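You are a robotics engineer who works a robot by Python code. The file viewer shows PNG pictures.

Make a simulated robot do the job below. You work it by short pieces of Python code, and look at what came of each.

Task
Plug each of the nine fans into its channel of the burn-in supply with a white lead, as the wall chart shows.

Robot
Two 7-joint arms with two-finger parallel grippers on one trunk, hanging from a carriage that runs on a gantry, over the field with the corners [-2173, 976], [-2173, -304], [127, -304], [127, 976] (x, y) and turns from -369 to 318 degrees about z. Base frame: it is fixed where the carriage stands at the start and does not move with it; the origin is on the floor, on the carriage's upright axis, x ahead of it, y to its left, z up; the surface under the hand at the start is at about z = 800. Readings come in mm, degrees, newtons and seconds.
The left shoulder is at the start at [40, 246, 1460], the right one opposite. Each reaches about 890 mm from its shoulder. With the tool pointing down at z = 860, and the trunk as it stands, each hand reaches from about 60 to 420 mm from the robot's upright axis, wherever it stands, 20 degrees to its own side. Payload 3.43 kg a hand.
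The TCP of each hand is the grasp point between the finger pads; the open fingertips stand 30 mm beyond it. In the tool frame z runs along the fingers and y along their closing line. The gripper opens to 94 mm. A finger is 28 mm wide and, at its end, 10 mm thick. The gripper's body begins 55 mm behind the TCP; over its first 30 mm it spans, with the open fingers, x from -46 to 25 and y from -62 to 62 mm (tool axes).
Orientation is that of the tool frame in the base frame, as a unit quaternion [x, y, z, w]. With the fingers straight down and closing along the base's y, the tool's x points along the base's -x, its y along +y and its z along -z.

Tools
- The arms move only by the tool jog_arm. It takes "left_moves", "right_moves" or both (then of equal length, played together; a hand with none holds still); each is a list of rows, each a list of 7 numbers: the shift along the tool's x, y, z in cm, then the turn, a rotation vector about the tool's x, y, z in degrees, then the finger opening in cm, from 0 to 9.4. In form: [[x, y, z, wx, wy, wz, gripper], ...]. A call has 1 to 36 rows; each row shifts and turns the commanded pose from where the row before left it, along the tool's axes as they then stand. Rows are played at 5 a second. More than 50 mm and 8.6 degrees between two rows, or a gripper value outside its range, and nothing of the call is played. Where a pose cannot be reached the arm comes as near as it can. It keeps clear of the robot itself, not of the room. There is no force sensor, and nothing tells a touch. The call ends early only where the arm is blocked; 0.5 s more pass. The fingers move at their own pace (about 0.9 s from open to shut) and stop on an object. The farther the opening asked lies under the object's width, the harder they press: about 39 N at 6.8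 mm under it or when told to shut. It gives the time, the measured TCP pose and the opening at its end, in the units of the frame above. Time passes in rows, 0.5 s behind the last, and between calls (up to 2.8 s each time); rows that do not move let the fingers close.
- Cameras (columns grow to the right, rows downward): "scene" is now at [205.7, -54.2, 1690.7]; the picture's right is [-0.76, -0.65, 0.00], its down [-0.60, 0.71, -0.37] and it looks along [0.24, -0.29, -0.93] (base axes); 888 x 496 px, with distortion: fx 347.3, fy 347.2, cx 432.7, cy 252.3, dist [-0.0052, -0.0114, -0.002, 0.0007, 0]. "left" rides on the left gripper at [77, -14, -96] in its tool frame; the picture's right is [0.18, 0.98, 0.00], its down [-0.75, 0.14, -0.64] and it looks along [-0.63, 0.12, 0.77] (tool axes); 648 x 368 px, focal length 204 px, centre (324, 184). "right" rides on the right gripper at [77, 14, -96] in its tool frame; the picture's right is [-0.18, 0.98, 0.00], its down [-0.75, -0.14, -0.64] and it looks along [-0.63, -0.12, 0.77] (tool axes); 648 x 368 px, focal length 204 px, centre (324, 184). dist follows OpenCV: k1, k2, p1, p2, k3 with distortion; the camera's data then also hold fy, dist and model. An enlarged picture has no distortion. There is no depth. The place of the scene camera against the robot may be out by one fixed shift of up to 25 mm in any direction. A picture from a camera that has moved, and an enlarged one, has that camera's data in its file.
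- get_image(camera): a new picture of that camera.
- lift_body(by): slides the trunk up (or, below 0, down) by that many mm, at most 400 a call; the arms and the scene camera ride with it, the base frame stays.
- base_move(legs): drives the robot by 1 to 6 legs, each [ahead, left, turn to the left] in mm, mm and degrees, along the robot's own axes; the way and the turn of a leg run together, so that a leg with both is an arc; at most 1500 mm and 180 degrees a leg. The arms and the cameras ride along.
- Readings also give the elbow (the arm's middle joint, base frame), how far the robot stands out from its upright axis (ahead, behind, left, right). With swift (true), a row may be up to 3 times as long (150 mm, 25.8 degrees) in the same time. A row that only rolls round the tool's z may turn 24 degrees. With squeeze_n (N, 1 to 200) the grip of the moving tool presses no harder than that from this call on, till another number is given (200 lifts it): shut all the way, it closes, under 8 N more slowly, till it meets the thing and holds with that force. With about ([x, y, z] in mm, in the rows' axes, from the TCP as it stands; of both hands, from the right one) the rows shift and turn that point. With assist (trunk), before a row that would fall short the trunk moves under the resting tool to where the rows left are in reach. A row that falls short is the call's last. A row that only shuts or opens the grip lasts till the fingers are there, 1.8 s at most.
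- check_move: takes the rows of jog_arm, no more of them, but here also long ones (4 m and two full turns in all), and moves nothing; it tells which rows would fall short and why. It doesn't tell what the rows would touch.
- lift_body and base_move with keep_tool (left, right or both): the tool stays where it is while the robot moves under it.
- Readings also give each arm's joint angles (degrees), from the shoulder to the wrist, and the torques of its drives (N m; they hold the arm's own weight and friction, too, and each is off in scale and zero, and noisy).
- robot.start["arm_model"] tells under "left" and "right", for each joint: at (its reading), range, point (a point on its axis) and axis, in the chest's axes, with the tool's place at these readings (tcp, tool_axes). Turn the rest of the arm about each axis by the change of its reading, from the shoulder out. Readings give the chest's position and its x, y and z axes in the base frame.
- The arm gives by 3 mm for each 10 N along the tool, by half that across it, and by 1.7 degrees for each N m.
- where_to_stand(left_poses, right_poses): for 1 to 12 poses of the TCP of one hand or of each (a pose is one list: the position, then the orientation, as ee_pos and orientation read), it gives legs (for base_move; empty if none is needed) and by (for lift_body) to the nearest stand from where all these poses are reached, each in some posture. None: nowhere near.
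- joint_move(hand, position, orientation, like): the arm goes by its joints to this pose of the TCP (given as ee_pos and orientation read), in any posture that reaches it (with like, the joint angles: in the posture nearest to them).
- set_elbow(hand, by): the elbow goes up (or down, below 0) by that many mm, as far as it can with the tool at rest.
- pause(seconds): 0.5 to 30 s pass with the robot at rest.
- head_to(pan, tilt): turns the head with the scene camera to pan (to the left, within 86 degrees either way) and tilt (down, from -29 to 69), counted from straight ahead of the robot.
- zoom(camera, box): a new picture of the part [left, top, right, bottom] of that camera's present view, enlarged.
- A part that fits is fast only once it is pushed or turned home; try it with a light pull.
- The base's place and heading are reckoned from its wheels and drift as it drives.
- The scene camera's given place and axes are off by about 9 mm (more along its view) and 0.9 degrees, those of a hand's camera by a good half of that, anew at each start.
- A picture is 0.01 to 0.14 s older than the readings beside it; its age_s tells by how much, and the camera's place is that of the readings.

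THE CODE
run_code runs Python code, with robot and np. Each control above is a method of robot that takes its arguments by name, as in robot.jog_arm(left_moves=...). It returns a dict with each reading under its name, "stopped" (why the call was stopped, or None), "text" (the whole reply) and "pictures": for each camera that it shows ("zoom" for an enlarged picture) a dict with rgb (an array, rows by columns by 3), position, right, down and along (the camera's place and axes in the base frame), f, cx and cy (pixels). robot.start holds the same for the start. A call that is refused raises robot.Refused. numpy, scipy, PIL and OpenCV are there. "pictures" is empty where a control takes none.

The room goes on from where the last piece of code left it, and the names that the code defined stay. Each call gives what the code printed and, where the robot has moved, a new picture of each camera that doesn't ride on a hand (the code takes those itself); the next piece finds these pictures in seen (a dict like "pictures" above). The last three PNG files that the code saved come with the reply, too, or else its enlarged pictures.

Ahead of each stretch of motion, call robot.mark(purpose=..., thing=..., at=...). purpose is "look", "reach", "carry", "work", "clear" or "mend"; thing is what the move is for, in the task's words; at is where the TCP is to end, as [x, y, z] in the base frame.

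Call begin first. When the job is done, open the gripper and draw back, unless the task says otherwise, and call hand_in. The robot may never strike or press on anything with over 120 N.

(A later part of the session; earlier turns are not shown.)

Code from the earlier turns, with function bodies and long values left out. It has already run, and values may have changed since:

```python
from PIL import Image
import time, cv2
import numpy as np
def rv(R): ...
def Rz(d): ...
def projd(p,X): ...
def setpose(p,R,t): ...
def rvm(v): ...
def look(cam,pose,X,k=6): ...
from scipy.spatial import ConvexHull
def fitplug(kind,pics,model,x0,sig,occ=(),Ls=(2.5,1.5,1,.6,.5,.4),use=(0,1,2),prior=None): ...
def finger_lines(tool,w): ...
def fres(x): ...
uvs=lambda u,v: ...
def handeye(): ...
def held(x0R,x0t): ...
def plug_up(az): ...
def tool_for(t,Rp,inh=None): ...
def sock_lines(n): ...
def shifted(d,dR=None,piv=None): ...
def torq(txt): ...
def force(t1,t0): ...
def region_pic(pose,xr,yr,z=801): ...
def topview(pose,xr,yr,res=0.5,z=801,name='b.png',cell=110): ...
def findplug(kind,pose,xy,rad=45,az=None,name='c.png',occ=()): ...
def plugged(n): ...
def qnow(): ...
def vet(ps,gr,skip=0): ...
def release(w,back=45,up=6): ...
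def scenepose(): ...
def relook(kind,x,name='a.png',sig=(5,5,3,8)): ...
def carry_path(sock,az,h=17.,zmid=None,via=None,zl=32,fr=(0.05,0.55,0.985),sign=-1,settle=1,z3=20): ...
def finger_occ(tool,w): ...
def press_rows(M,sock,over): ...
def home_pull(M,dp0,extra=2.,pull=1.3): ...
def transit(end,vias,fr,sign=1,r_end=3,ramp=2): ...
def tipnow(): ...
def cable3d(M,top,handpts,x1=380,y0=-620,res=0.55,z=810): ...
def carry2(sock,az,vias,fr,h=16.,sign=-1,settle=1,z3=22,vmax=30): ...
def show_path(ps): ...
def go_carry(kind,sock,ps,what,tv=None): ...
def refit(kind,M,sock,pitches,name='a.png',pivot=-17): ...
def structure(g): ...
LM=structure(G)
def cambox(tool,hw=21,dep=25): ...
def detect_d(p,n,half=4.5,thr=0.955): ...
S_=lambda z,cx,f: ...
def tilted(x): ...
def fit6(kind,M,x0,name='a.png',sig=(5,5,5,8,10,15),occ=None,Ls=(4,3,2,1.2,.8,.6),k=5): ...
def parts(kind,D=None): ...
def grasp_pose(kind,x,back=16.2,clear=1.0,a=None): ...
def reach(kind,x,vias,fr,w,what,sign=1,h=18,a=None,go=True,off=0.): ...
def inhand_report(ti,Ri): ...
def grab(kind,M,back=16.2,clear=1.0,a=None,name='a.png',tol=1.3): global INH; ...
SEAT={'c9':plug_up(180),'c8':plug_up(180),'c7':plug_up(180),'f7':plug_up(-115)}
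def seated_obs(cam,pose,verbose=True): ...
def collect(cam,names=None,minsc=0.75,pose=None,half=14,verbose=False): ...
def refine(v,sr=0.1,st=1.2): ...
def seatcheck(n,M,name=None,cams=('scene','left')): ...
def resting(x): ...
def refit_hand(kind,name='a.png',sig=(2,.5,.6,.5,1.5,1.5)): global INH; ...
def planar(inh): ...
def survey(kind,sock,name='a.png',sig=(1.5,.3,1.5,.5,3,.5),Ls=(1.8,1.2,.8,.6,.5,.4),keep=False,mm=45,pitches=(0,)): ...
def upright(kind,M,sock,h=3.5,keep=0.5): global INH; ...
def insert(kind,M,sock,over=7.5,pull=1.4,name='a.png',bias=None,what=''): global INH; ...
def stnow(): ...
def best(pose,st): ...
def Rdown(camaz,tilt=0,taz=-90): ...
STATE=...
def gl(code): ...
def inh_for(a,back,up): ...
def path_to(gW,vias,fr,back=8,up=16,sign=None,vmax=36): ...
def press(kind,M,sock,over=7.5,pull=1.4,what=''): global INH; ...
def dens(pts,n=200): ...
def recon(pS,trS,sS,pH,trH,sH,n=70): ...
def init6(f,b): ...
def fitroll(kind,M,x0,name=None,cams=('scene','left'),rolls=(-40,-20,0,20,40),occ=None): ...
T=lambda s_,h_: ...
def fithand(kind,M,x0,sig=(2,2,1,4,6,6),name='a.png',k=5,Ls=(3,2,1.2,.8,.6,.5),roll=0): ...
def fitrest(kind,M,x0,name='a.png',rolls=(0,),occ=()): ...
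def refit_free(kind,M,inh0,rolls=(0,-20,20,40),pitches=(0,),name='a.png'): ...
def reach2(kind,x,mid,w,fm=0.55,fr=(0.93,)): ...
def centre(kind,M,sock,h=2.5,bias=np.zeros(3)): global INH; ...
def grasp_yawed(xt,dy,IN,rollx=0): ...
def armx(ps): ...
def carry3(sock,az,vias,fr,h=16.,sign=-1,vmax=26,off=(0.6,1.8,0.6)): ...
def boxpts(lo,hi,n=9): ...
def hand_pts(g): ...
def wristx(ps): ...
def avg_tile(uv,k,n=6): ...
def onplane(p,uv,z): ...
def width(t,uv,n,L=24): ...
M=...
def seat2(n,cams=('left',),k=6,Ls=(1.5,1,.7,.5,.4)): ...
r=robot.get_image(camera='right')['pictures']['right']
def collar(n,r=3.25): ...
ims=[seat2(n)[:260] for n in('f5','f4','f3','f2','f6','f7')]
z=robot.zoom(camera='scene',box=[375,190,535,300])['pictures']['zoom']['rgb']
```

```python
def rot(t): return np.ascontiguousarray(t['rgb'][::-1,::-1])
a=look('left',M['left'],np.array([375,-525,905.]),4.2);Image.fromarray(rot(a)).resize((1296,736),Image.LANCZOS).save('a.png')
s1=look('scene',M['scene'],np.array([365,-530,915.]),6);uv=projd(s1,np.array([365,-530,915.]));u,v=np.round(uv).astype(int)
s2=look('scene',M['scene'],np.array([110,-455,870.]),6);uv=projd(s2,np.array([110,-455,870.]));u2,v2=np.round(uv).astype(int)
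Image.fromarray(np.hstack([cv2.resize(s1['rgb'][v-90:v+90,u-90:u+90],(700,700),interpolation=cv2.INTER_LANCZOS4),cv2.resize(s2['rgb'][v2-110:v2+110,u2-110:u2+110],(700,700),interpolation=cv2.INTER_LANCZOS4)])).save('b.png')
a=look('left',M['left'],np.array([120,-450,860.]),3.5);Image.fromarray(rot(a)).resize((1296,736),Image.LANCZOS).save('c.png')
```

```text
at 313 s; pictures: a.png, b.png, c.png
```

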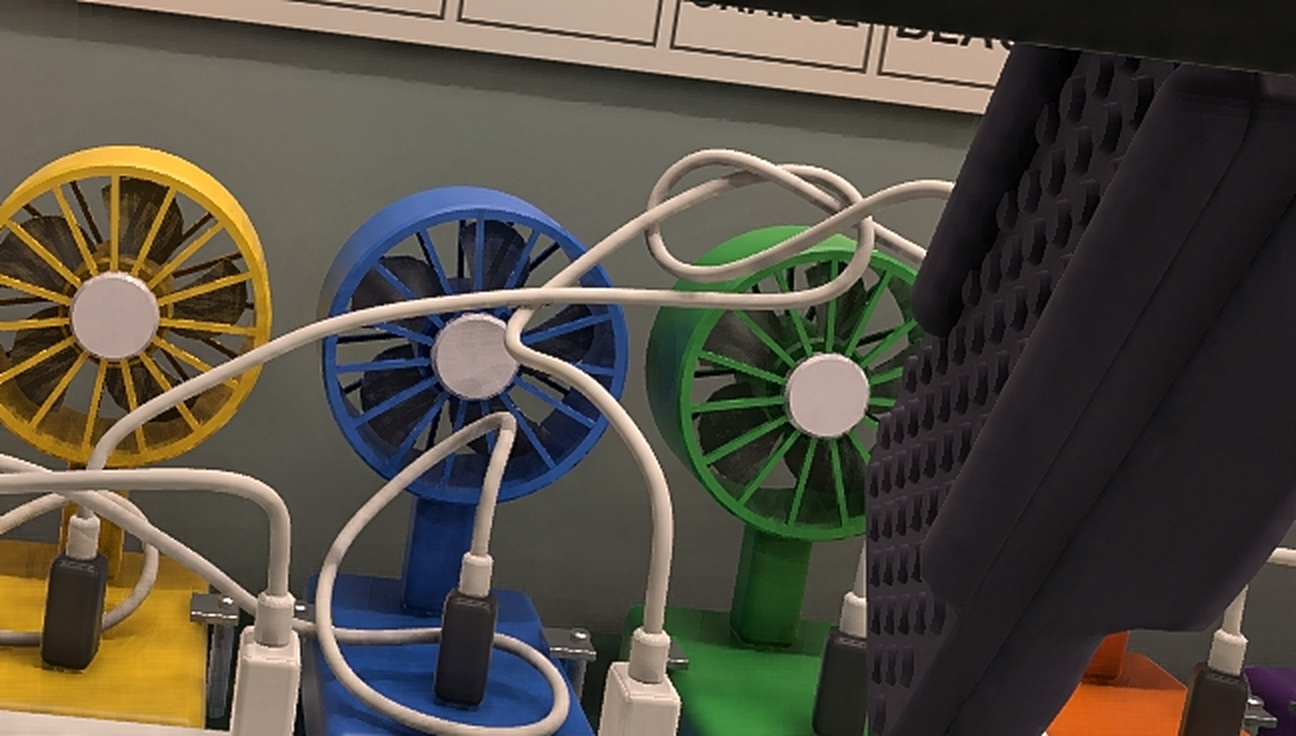

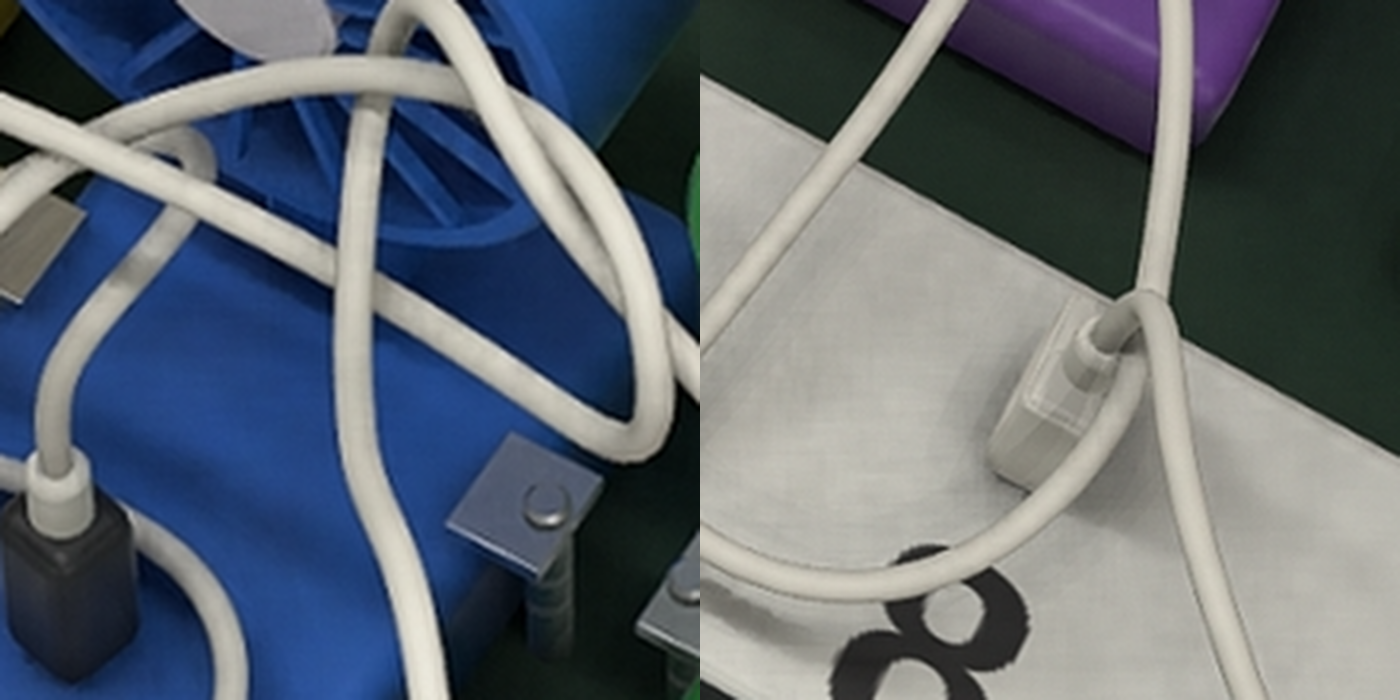

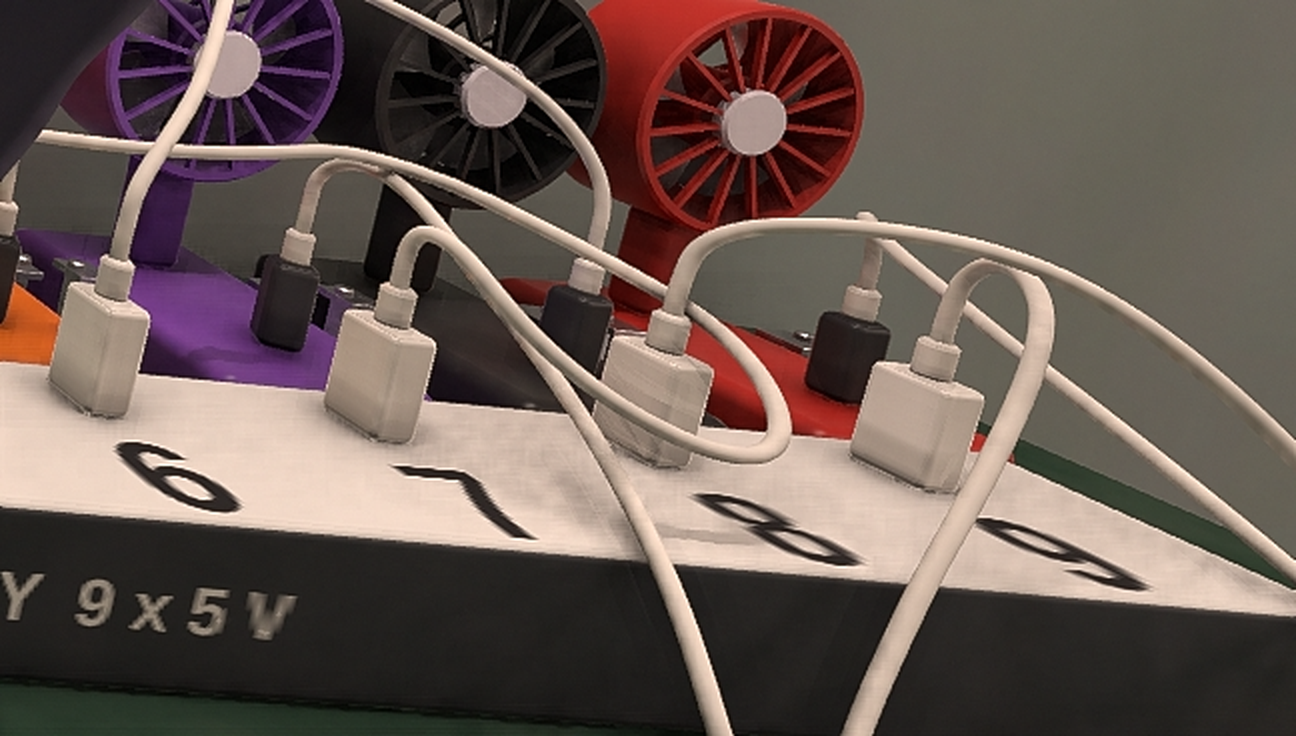

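Request:
hand_in()

```text
Handed in.
```

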